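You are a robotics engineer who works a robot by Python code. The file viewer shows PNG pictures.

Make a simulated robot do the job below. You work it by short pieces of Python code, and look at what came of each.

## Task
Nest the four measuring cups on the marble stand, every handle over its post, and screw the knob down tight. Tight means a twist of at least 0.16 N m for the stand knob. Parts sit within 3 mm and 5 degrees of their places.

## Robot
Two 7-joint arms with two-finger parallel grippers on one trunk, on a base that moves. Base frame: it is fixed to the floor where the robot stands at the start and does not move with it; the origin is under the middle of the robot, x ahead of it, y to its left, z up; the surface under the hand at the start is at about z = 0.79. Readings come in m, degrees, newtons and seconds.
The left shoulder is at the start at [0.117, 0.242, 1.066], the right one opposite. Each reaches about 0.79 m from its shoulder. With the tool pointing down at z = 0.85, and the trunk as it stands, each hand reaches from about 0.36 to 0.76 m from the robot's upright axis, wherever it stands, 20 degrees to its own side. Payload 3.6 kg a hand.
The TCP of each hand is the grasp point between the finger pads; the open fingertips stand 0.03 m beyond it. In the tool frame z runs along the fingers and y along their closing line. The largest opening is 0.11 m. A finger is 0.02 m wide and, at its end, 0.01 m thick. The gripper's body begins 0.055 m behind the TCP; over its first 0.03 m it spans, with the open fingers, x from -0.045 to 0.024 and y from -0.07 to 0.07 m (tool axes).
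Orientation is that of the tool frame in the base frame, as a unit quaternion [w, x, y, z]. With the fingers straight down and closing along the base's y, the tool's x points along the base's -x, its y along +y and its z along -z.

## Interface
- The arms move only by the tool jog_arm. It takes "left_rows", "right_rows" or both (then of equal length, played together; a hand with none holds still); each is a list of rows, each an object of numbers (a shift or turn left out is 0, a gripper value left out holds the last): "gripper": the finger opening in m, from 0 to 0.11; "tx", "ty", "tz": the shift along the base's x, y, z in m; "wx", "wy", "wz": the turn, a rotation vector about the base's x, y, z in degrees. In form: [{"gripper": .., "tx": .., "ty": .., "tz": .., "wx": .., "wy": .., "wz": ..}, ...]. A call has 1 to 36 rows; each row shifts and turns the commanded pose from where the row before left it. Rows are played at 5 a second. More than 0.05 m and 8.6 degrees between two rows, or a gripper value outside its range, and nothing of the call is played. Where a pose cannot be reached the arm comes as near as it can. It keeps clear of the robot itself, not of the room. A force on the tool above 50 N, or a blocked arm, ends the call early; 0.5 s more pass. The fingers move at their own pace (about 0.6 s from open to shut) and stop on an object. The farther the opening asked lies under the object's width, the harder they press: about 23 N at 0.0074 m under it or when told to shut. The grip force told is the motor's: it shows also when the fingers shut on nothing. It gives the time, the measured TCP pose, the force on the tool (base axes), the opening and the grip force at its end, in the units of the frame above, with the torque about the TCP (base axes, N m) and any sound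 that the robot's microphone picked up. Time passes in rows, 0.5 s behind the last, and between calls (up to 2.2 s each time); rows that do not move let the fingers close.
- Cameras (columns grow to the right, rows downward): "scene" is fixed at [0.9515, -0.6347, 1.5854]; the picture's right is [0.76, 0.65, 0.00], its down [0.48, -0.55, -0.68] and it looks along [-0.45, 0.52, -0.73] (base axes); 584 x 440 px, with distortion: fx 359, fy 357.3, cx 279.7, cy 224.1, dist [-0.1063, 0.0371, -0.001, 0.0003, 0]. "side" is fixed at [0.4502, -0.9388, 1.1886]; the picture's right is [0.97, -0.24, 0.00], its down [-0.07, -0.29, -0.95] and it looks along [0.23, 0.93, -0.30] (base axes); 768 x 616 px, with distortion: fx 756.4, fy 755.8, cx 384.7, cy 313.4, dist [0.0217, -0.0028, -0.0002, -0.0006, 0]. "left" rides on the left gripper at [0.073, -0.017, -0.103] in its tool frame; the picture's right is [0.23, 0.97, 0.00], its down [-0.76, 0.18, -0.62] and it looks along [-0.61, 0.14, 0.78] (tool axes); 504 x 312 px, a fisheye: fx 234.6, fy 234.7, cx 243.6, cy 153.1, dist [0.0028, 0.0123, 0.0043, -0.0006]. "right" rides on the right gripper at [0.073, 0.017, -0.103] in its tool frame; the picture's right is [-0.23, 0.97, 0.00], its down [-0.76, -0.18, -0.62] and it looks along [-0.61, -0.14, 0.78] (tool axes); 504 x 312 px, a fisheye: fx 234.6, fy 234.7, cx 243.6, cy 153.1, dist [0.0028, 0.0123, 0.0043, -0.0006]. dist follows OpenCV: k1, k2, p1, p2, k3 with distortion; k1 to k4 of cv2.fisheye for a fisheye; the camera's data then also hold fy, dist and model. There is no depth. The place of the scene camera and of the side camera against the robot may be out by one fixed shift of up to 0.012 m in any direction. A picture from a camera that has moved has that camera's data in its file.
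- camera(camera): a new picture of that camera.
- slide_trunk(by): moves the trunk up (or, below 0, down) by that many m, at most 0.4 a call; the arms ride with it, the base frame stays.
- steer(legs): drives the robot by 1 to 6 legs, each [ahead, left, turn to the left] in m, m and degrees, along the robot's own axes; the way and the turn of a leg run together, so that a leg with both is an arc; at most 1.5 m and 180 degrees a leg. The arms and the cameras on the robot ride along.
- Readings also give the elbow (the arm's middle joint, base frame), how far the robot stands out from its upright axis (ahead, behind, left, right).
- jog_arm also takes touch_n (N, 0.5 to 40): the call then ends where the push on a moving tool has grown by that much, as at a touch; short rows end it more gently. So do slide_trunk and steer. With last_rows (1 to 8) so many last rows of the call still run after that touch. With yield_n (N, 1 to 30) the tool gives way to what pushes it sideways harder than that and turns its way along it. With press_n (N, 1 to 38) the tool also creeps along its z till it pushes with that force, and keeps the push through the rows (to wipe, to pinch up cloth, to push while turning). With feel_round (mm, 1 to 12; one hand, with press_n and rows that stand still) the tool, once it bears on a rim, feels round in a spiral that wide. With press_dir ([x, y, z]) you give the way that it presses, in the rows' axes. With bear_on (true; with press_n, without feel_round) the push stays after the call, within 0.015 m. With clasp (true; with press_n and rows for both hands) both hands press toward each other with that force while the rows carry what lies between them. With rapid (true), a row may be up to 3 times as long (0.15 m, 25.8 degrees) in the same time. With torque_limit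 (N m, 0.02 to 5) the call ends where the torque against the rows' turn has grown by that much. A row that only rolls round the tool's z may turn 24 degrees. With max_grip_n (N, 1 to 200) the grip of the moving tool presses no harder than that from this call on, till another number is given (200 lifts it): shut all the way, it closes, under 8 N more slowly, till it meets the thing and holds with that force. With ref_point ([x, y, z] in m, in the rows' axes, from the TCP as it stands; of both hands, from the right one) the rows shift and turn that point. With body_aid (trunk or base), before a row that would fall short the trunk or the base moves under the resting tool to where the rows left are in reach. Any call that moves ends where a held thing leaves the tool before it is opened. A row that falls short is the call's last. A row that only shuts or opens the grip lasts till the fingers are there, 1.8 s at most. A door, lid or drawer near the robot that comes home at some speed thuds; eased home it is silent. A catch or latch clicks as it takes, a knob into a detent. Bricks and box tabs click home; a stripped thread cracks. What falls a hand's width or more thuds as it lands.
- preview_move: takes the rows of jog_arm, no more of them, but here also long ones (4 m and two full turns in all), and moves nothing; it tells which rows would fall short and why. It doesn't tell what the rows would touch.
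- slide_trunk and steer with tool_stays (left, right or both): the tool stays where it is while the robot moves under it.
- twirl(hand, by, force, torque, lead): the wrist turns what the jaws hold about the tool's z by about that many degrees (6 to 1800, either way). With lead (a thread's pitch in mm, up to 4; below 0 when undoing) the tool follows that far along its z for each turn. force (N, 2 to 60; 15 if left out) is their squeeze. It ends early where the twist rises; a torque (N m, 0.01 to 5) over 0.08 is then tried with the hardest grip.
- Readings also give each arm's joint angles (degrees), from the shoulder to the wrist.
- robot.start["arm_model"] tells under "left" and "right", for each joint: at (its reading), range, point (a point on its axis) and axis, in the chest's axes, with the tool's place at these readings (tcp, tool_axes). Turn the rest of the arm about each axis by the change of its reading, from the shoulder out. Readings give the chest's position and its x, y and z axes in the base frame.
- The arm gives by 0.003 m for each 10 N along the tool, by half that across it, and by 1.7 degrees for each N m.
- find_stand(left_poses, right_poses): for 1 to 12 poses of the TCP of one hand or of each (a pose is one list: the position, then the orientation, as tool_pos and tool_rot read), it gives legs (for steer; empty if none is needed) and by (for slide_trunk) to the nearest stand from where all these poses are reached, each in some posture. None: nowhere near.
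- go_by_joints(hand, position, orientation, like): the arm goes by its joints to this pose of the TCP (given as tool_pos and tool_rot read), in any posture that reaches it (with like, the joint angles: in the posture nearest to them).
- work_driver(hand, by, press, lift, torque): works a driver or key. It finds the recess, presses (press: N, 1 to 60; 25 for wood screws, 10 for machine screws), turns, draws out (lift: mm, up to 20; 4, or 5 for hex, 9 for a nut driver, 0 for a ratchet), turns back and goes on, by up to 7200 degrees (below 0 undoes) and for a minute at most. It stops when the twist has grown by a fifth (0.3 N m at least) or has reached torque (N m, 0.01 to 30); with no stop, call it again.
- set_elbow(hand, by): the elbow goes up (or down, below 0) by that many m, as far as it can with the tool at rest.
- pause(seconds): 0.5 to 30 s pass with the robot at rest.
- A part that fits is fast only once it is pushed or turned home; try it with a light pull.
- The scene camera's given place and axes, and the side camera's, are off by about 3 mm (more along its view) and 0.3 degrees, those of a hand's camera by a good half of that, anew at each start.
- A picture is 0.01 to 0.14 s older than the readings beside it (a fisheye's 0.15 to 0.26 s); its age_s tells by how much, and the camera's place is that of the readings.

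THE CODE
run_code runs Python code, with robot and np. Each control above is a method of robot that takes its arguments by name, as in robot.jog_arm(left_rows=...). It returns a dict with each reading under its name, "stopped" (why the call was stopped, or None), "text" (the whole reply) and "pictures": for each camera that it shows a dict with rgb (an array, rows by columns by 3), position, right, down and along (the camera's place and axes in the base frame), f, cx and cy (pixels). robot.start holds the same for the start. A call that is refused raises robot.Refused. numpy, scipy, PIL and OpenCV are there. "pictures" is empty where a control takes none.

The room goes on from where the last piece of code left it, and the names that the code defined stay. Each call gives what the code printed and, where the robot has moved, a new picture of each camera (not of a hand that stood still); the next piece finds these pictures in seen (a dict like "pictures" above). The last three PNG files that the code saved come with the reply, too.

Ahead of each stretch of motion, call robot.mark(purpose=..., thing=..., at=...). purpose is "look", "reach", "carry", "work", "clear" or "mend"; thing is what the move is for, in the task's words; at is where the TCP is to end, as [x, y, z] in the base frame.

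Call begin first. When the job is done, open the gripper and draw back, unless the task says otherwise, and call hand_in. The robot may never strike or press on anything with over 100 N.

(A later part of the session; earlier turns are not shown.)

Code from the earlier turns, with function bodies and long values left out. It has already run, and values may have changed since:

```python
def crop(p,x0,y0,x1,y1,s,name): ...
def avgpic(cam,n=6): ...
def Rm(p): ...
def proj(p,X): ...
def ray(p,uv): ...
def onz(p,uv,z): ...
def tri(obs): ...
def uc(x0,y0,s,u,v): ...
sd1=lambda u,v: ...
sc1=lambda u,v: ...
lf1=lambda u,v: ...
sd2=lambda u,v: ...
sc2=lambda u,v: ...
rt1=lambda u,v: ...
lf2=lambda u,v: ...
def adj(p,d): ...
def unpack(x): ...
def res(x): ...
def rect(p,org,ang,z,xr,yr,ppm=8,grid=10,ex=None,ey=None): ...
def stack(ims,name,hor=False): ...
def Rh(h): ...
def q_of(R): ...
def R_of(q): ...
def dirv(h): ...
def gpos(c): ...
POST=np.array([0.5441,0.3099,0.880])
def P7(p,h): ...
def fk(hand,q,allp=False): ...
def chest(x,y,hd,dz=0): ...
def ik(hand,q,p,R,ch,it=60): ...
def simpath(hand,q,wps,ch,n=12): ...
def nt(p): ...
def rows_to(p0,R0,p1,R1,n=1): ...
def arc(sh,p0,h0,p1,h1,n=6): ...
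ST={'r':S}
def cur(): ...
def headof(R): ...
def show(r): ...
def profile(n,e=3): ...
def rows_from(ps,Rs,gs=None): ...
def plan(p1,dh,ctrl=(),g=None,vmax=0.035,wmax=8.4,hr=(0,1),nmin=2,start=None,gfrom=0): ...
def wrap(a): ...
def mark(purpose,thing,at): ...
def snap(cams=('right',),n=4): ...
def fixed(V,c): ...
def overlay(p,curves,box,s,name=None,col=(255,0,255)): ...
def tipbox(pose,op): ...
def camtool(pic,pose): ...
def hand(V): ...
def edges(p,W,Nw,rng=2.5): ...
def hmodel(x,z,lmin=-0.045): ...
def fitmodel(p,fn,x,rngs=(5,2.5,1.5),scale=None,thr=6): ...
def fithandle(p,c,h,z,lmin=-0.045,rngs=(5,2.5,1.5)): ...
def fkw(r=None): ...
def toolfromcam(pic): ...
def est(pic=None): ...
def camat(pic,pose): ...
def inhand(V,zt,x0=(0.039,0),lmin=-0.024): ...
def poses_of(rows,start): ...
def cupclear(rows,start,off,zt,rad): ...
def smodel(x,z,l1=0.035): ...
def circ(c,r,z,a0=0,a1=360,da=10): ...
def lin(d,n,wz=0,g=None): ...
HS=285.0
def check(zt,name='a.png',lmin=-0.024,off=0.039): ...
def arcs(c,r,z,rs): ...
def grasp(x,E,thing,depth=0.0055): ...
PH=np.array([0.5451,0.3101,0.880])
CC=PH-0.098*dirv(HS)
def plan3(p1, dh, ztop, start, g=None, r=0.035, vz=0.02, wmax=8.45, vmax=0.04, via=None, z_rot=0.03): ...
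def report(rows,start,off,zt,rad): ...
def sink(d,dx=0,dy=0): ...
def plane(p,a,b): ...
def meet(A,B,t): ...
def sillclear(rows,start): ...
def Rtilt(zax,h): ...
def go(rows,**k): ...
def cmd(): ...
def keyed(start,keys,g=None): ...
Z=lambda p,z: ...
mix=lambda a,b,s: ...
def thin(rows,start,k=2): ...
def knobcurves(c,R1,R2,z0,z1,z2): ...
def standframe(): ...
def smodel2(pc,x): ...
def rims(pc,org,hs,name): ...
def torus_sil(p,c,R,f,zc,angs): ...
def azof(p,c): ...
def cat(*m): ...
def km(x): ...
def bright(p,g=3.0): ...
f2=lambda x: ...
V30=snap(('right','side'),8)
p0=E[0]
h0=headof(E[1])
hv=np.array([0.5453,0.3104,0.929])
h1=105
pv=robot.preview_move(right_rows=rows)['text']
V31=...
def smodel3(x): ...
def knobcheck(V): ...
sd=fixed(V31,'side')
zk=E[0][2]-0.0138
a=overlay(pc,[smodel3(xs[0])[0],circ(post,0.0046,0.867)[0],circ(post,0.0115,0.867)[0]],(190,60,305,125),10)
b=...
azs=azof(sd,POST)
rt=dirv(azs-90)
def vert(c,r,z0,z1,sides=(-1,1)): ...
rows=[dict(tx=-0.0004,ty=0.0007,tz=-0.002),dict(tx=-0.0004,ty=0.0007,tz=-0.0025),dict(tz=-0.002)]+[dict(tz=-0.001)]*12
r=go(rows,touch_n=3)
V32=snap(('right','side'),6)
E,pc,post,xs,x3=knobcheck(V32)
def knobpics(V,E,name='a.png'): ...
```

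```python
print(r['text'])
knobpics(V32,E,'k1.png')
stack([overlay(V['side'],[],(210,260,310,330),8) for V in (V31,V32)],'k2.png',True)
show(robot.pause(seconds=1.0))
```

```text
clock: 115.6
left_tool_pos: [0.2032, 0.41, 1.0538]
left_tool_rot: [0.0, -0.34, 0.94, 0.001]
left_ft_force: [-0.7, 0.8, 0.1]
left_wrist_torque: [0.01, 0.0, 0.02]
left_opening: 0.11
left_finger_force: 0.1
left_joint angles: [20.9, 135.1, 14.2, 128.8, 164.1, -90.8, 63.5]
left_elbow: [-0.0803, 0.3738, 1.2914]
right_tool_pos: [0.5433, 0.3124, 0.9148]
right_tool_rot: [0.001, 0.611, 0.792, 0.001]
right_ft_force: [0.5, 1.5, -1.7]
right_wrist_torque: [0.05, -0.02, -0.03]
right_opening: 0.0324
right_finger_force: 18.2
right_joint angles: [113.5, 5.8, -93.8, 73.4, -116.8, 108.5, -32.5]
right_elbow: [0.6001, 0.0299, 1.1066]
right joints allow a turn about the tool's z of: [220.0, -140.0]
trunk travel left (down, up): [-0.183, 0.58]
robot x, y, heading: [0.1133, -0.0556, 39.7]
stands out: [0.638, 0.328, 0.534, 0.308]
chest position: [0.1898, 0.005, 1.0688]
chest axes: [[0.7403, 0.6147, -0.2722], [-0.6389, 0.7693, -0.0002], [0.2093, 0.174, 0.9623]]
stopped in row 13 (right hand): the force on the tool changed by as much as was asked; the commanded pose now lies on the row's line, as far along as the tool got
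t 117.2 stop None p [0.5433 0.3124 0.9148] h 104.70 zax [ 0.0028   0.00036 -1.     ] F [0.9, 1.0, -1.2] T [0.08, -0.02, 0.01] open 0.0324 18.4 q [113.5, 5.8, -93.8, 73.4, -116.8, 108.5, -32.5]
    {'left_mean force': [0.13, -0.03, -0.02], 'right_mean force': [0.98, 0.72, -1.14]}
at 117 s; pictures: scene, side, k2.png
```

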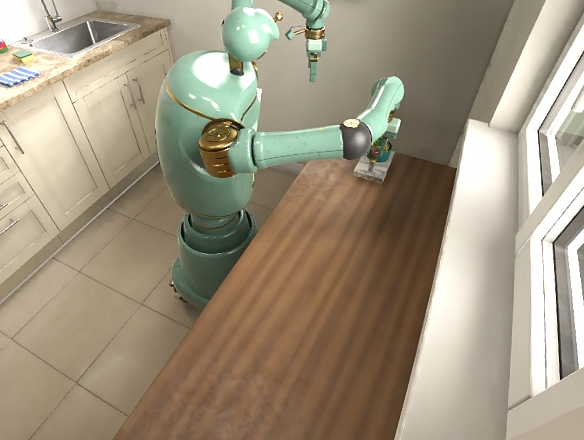

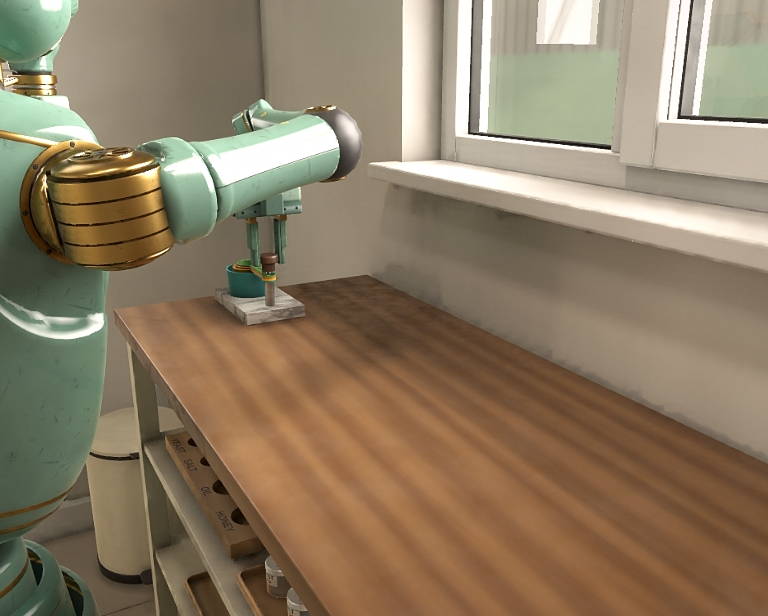

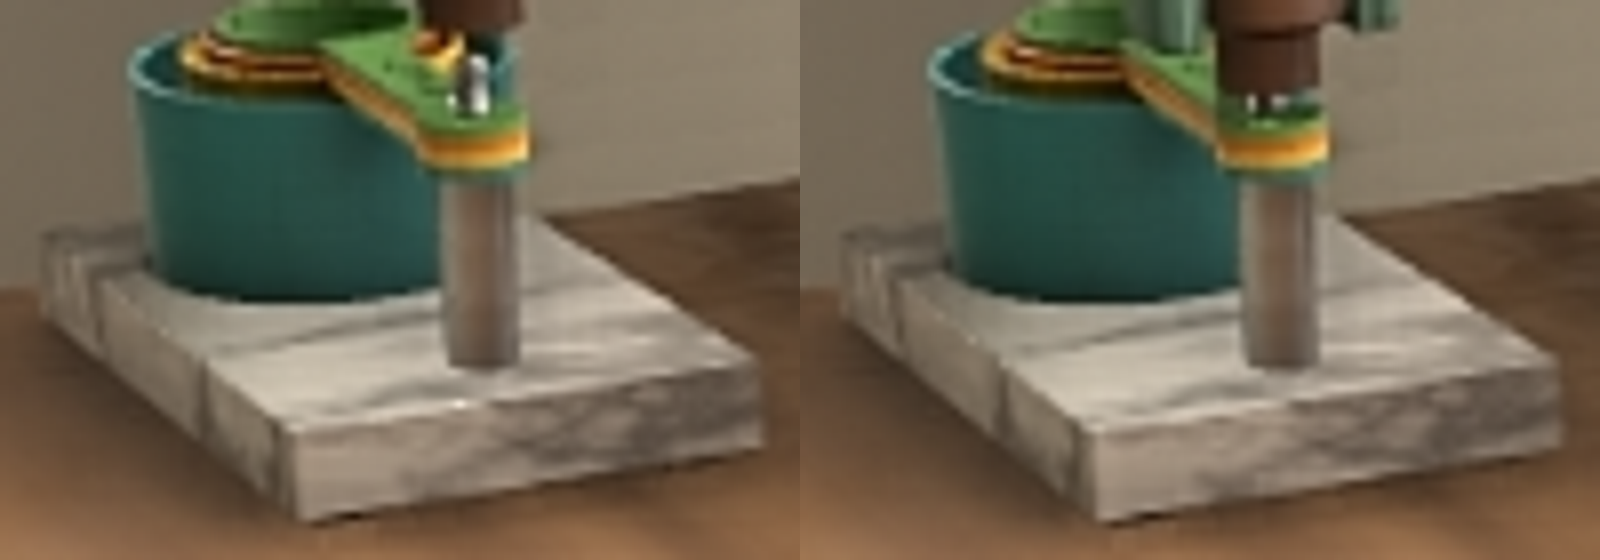

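```python
mark('work','stand knob, screwing it down',[0.545,0.312,0.908])
rows=[dict(tx=0.0002,ty=0.0002,wz=-6)]+[dict(wz=-14)]+[dict(wz=-20)]*8+[dict(wz=-12),dict(wz=-6)]
r=go(rows,press_n=3,torque_limit=0.14); print(r['text'].split('chest axes')[1])
show(robot.pause(seconds=0.6))
V33=snap(('right','side'),6); E=est(V33['right']); print(E[0],E[1].as_matrix()[:,2])
def sidepics(Vs,name): stack([overlay(V['side'],[],(245,242,295,312),12) for V in Vs],name,True)
sidepics([V32,V33],'k2.png')
```

```text
t 120.1 stop None p [0.5436 0.3124 0.9149] h -93.16 zax [-0.00436 -0.00413 -0.99998] F [-0.8, -1.6, 1.3] T [0.0, 0.03, -0.02] open 0.0324 18.1 q [100.7, 4.5, -74.5, 72.9, -145.6, 129.2, 153.2]
    {"right joints allow a turn about the tool's z of": [30.0, -340.0]}
: [[0.7404, 0.6149, -0.2716], [-0.6389, 0.7693, -0.0001], [0.2089, 0.1736, 0.9624]]
t 120.7 stop None p [0.5436 0.3124 0.9149] h -93.16 zax [-0.00291 -0.00275 -0.99999] F [-1.4, -1.6, 1.0] T [-0.03, -0.05, -0.01] open 0.0324 18.4 q [100.8, 4.5, -74.5, 72.9, -145.6, 129.2, 153.2]
    {'left_mean force': [0.36, -0.13, -0.03], 'right_mean force': [-1.23, -2.09, 1.17]}
[0.54491 0.31101 0.91425] [-0.00315 -0.00296 -0.99999]
at 121 s; pictures: scene, right, side, k2.png
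```

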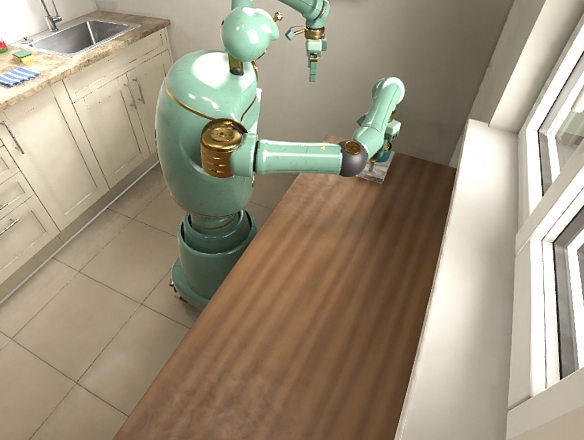

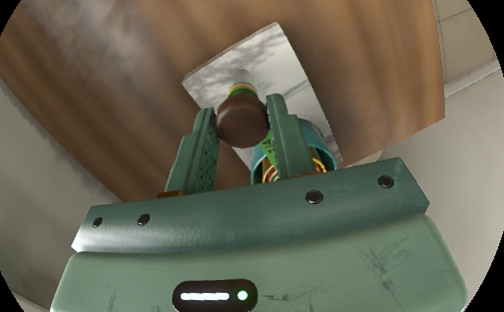

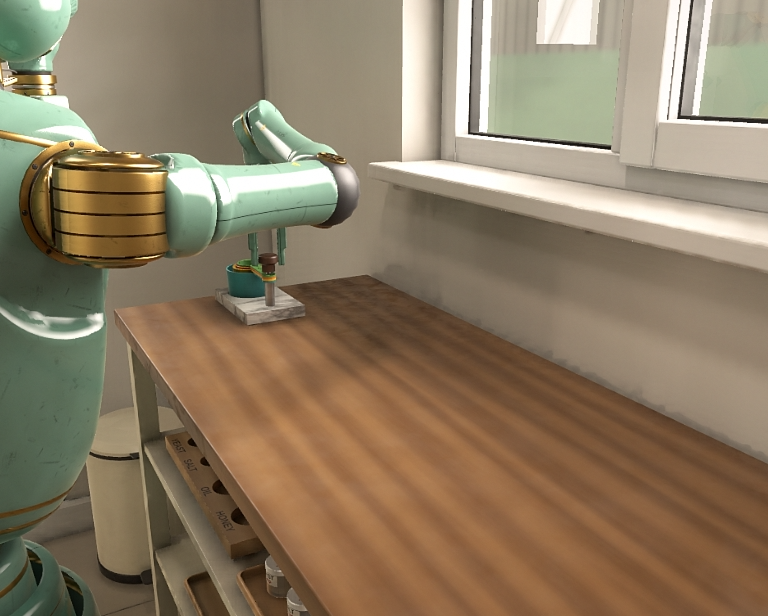

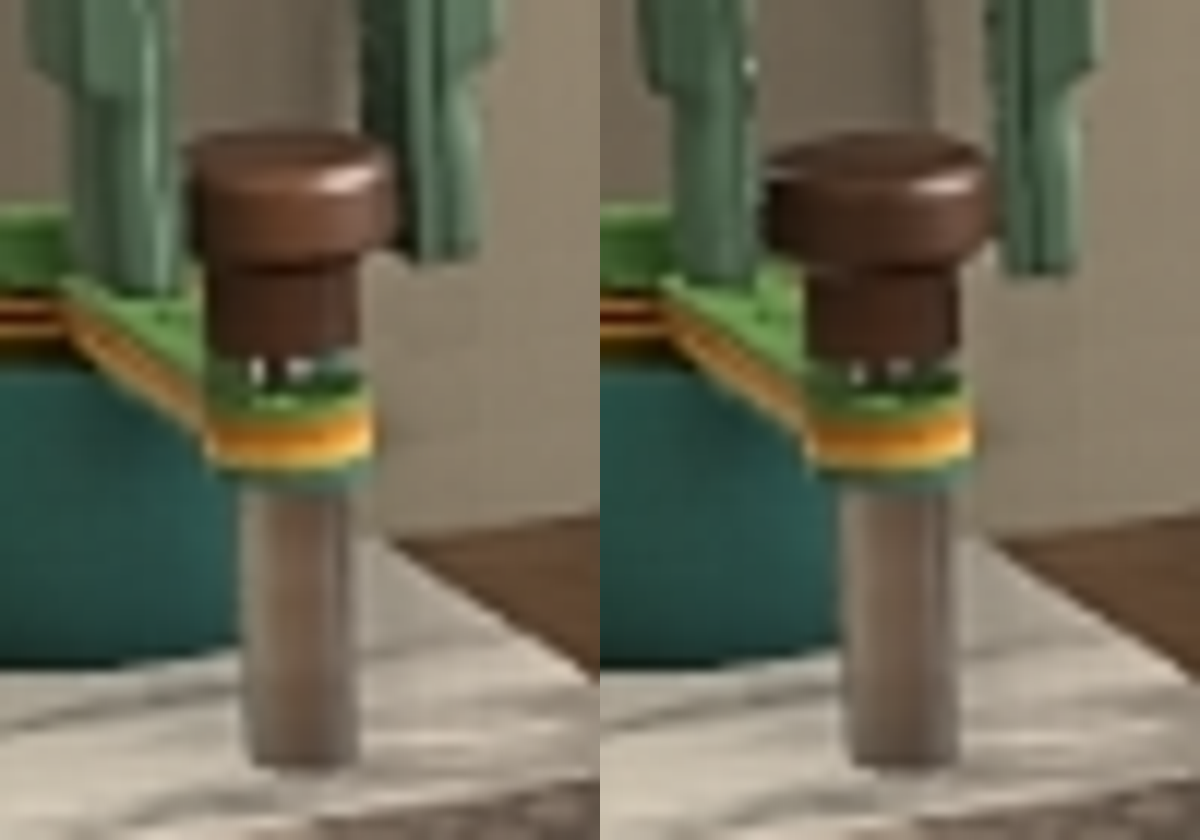

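```python
def neckz(V,z0):
    sd=fixed(V,'side'); return fitmodel(sd,lambda x:torus_sil(sd,POST-0.0006*rt,0.0165,0.0025,x[0]-0.0025,azs+np.arange(-40,41,4)),[z0],rngs=(2,1),thr=3)[0][0]
print(neckz(V32,0.9005),neckz(V33,0.9003))
mark('work','stand knob, screwing it down tight',[0.545,0.312,0.908])
r=robot.twirl(hand='right',by=1800,force=15,torque=0.25,lead=1.25); show(r); print(r['text'].split('chest axes')[1])
V34=snap(('right','side'),6); E=est(V34['right']); print(E[0],E[1].as_matrix()[:,2],neckz(V34,E[0][2]-0.014))
sidepics([V32,V33,V34],'k2.png')
```

```text
0.9022707155353685 0.9017171227504193
t 179.8 stop the twist at the wrist rose to the torque asked for p [0.5415 0.3125 0.9126] h -14.48 zax [-0.00646 -0.00321 -0.99997] F [0.1, -0.9, 0.0] T [0.0, -0.02, -0.01] open 0.0507 0.1 q [118.4, 5.1, -101.9, 73.2, -105.5, 100.6, 89.1]
    {'left_mean force': [0.06, -0.15, -0.36], 'right_mean force': [0.32, 0.49, -0.87], 'fingers rolled': 1234.0, 'strokes': 10}
: [[0.7403, 0.6148, -0.2718], [-0.6389, 0.7693, -0.0002], [0.209, 0.1738, 0.9623]]
fingers rolled: 1234.0
strokes: 10
stopped: the twist at the wrist rose to the torque asked for
[0.5431  0.3124  0.91265] [-0.00543 -0.00104 -0.99998] 0.9014329489409787
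at 180 s; pictures: scene, right, side, k2.png
```

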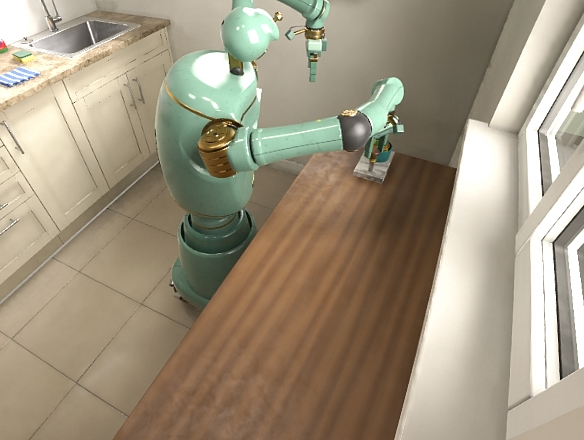

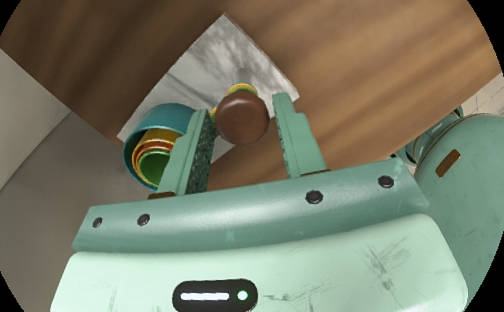

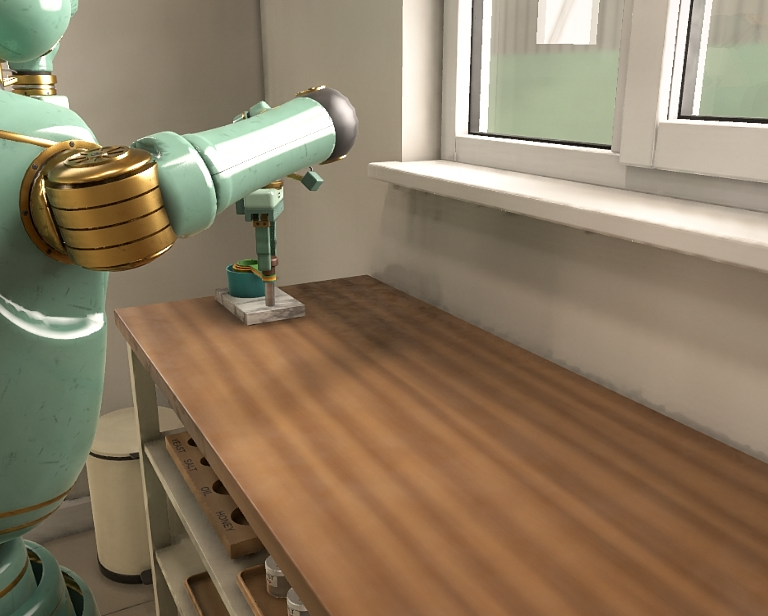

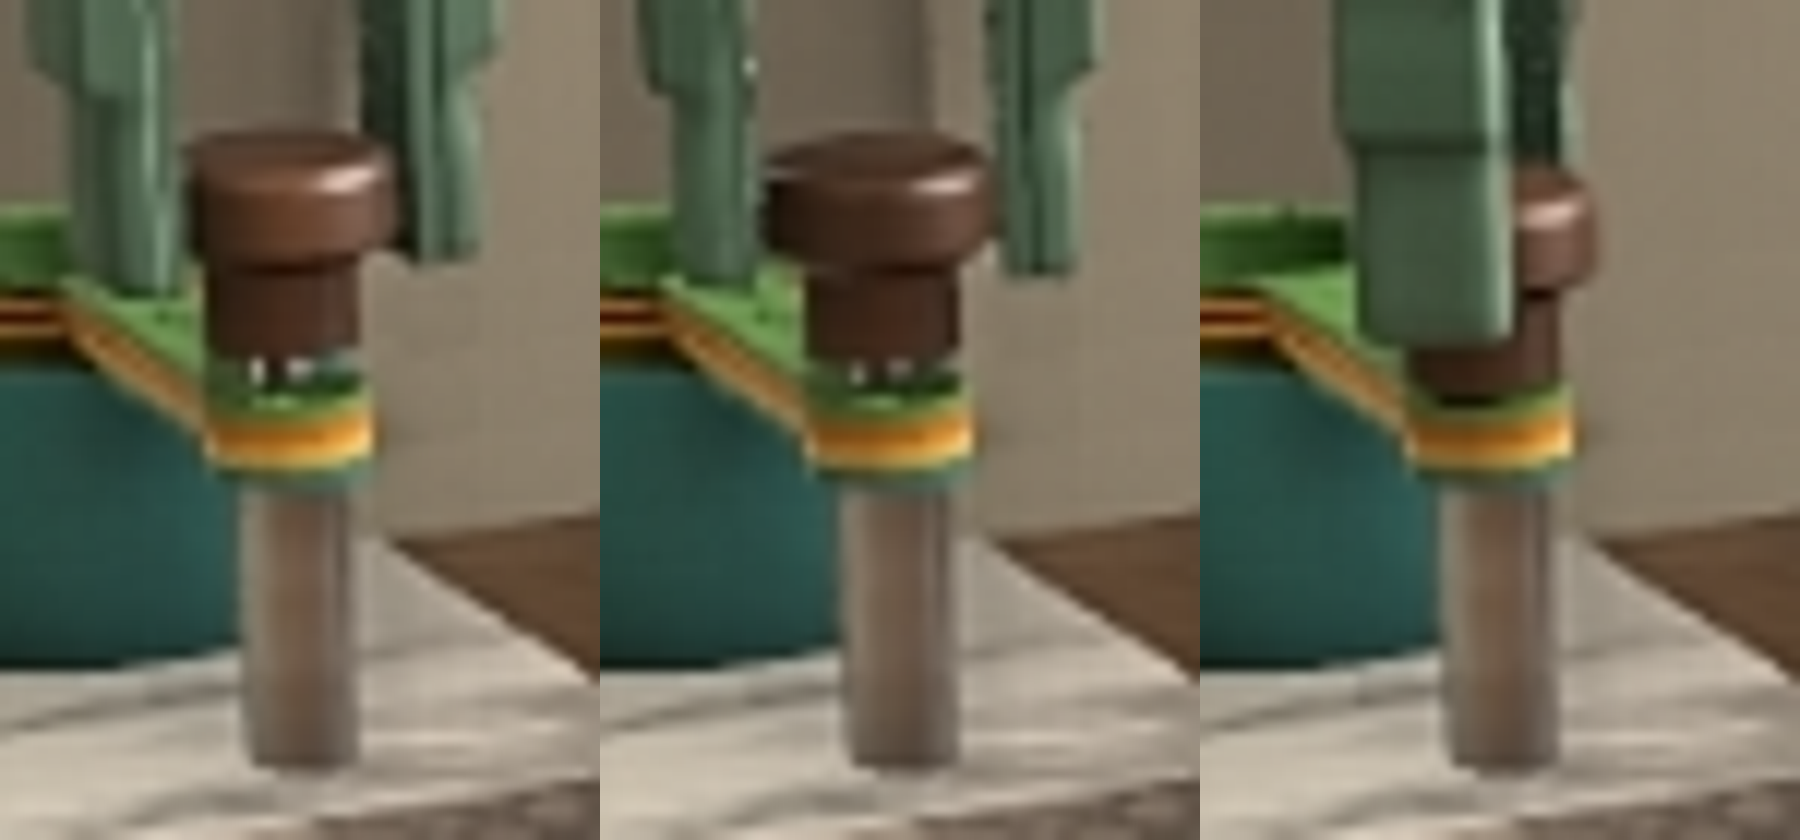

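```python
E=est(); end=E[0]+[-0.03,-0.03,0.10]
mark('clear','stand knob',end)
rows=plan(end,0,ctrl=[E[0]+[0,0,0.07]],start=E,vmax=0.022,g=0.08)
print(robot.preview_move(right_rows=rows)['text'])
go(rows); show(robot.pause(seconds=1.0))
V35=snap(('right','side','scene'),8); E=est(V35['right']); pc=camat(V35['right'],E)
stack([overlay(V35['right'],[],(130,20,330,170),5),overlay(V35['side'],[],(210,240,310,330),9)],'k1.png',True)
rect(pc,CC,285.1,0.813,(-65,135),(-65,65),ppm=6).save('k2.png')
```

```text
every row is in reach
t 181.9 stop None p [0.5128 0.2815 1.0127] h -14.36 zax [ 0.00273  0.0057  -0.99998] F [-0.8, 0.1, -0.2] T [0.0, 0.0, -0.01] open 0.08 0.0 q [130.0, 8.4, -97.5, 80.9, -101.4, 109.5, 89.9]
    {"right joints allow a turn about the tool's z of": [80.0, -260.0]}
t 182.9 stop None p [0.5128 0.2816 1.0124] h -14.36 zax [ 0.00075  0.00595 -0.99998] F [-0.5, -0.4, -0.5] T [-0.03, 0.0, 0.02] open 0.08 0.0 q [129.9, 8.3, -97.5, 80.8, -101.3, 109.5, 89.8]
    {'left_mean force': [0.27, 0.15, -0.09], 'right_mean force': [0.16, -0.03, -0.03]}
at 183 s; pictures: scene, right, side, k1.png, k2.png
```

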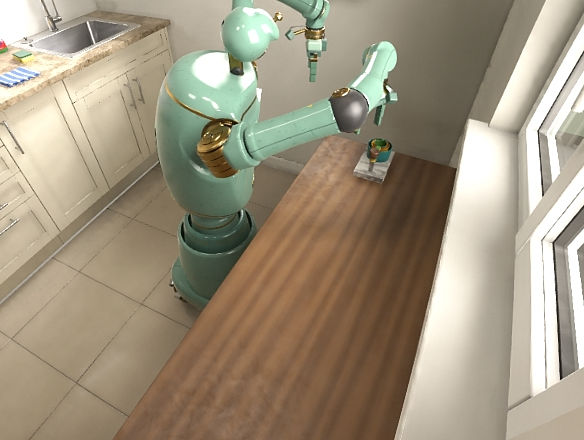

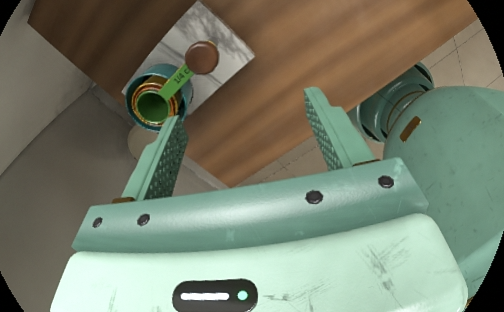

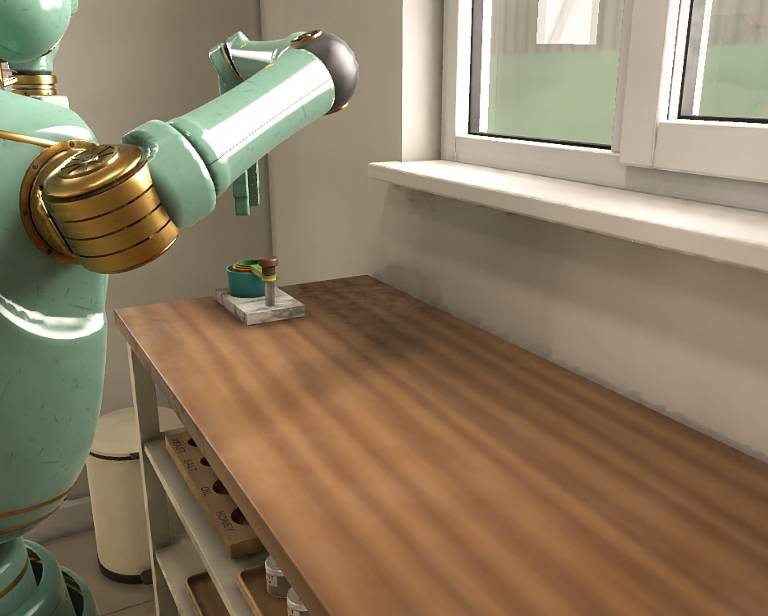

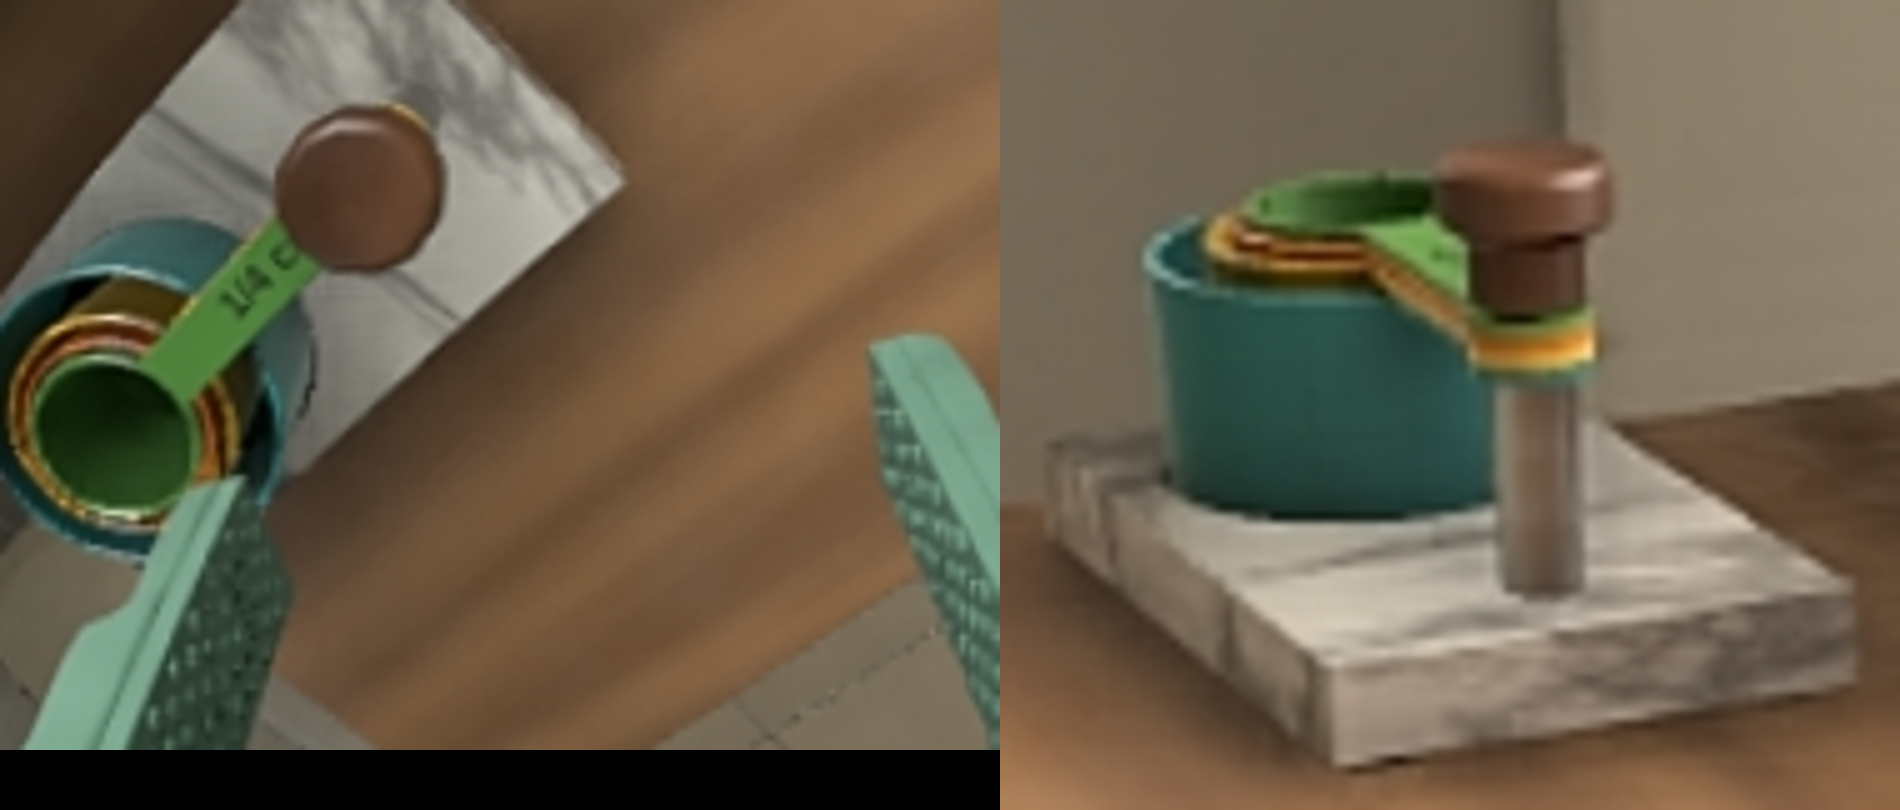

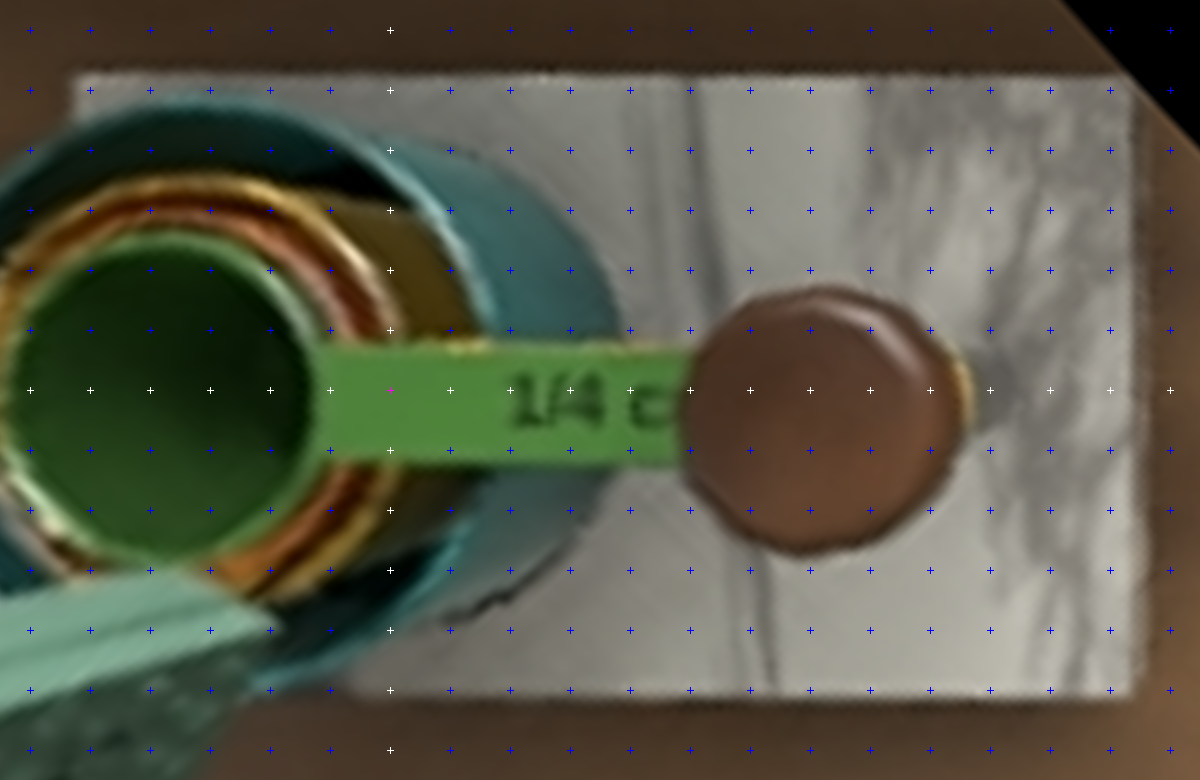

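```python
def smodel4(x):
    cx,cy,h,w=x; ex=dirv(h); ey=dirv(h+90); c=np.array([cx,cy,0.813]); W=[];N=[]
    for l in np.arange(-0.09,0.018,0.002):
        for s in(-1,1): W.append(c+l*ex+s*w*ey); N.append(s*ey)
    for l in np.arange(-0.048,0.04,0.002): W.append(c+0.027*ex+l*ey); N.append(ex)
    return np.array(W),np.array(N)
xs=fitmodel(pc,smodel4,[PH[0],PH[1],HS,0.0516]); print(xs)
rims(pc,np.r_[xs[0][:2]+[-.0001,-.0003],0]-0.098*dirv(xs[0][2]),xs[0][2],'k3.png')
```

```text
(array([  0.54546,   0.31169, 284.99737,   0.05181]), 0.09198577029331662, 152)
at 183 s; pictures: k3.png
```

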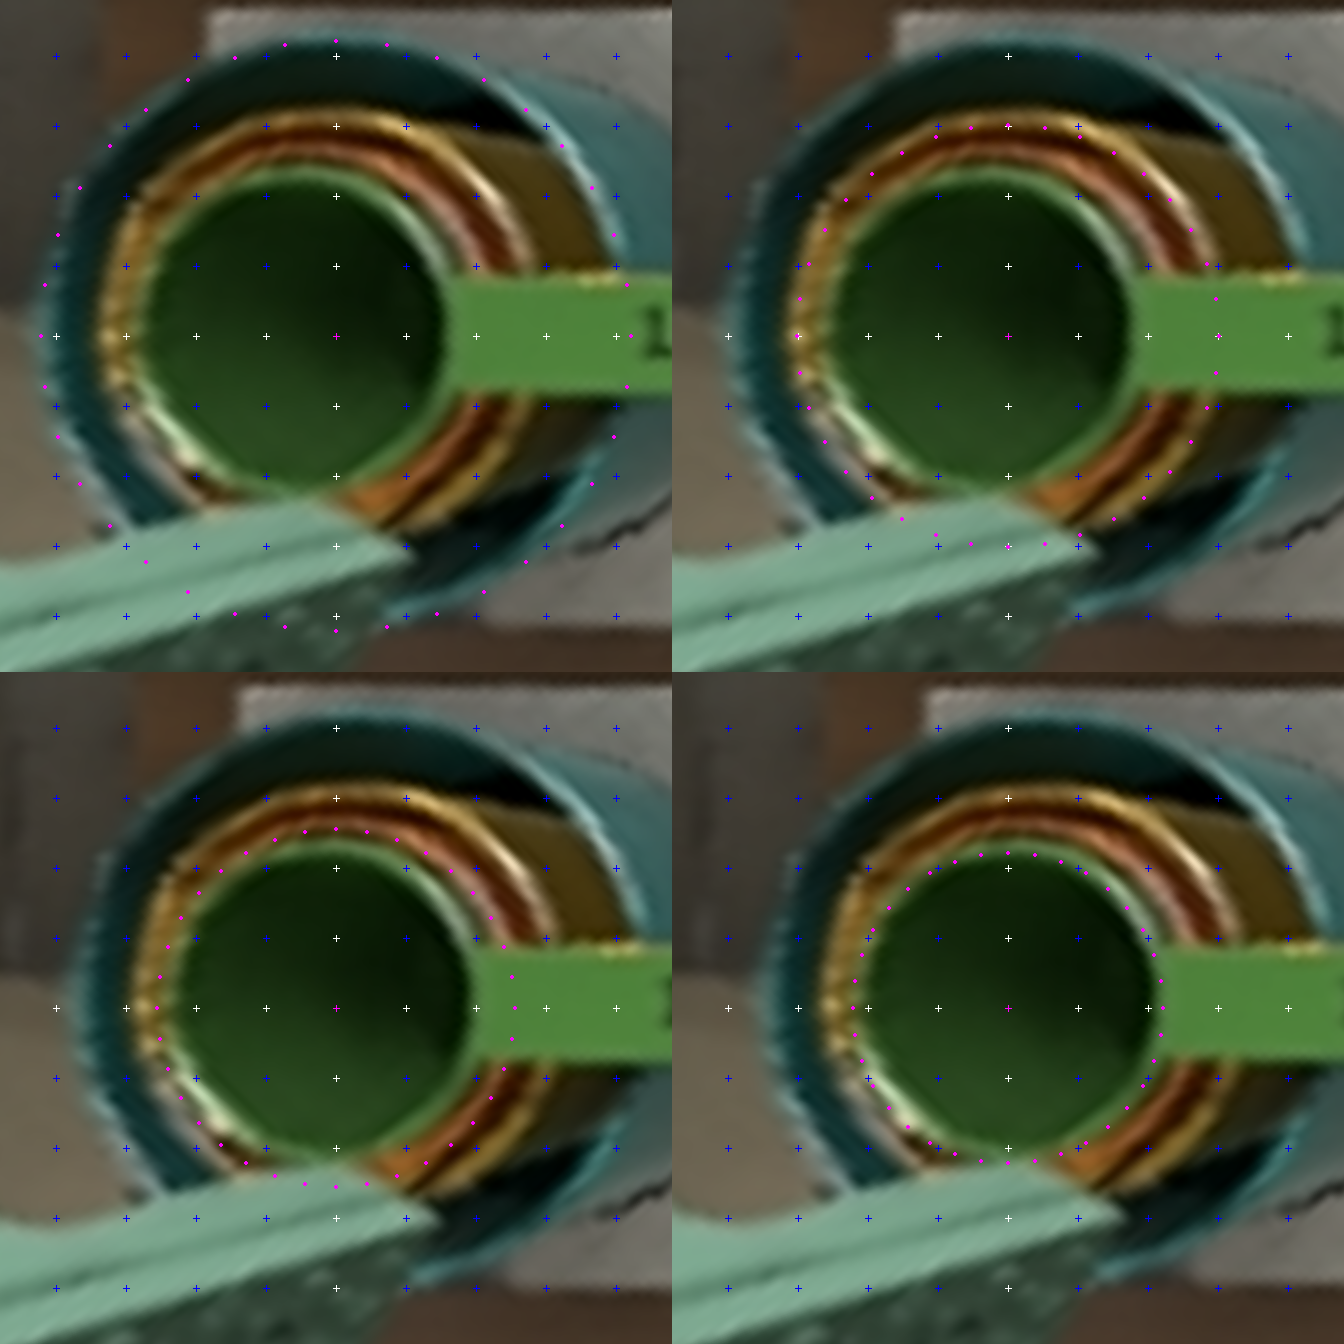

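Request:
hand_in()

```text
Handed in.
```

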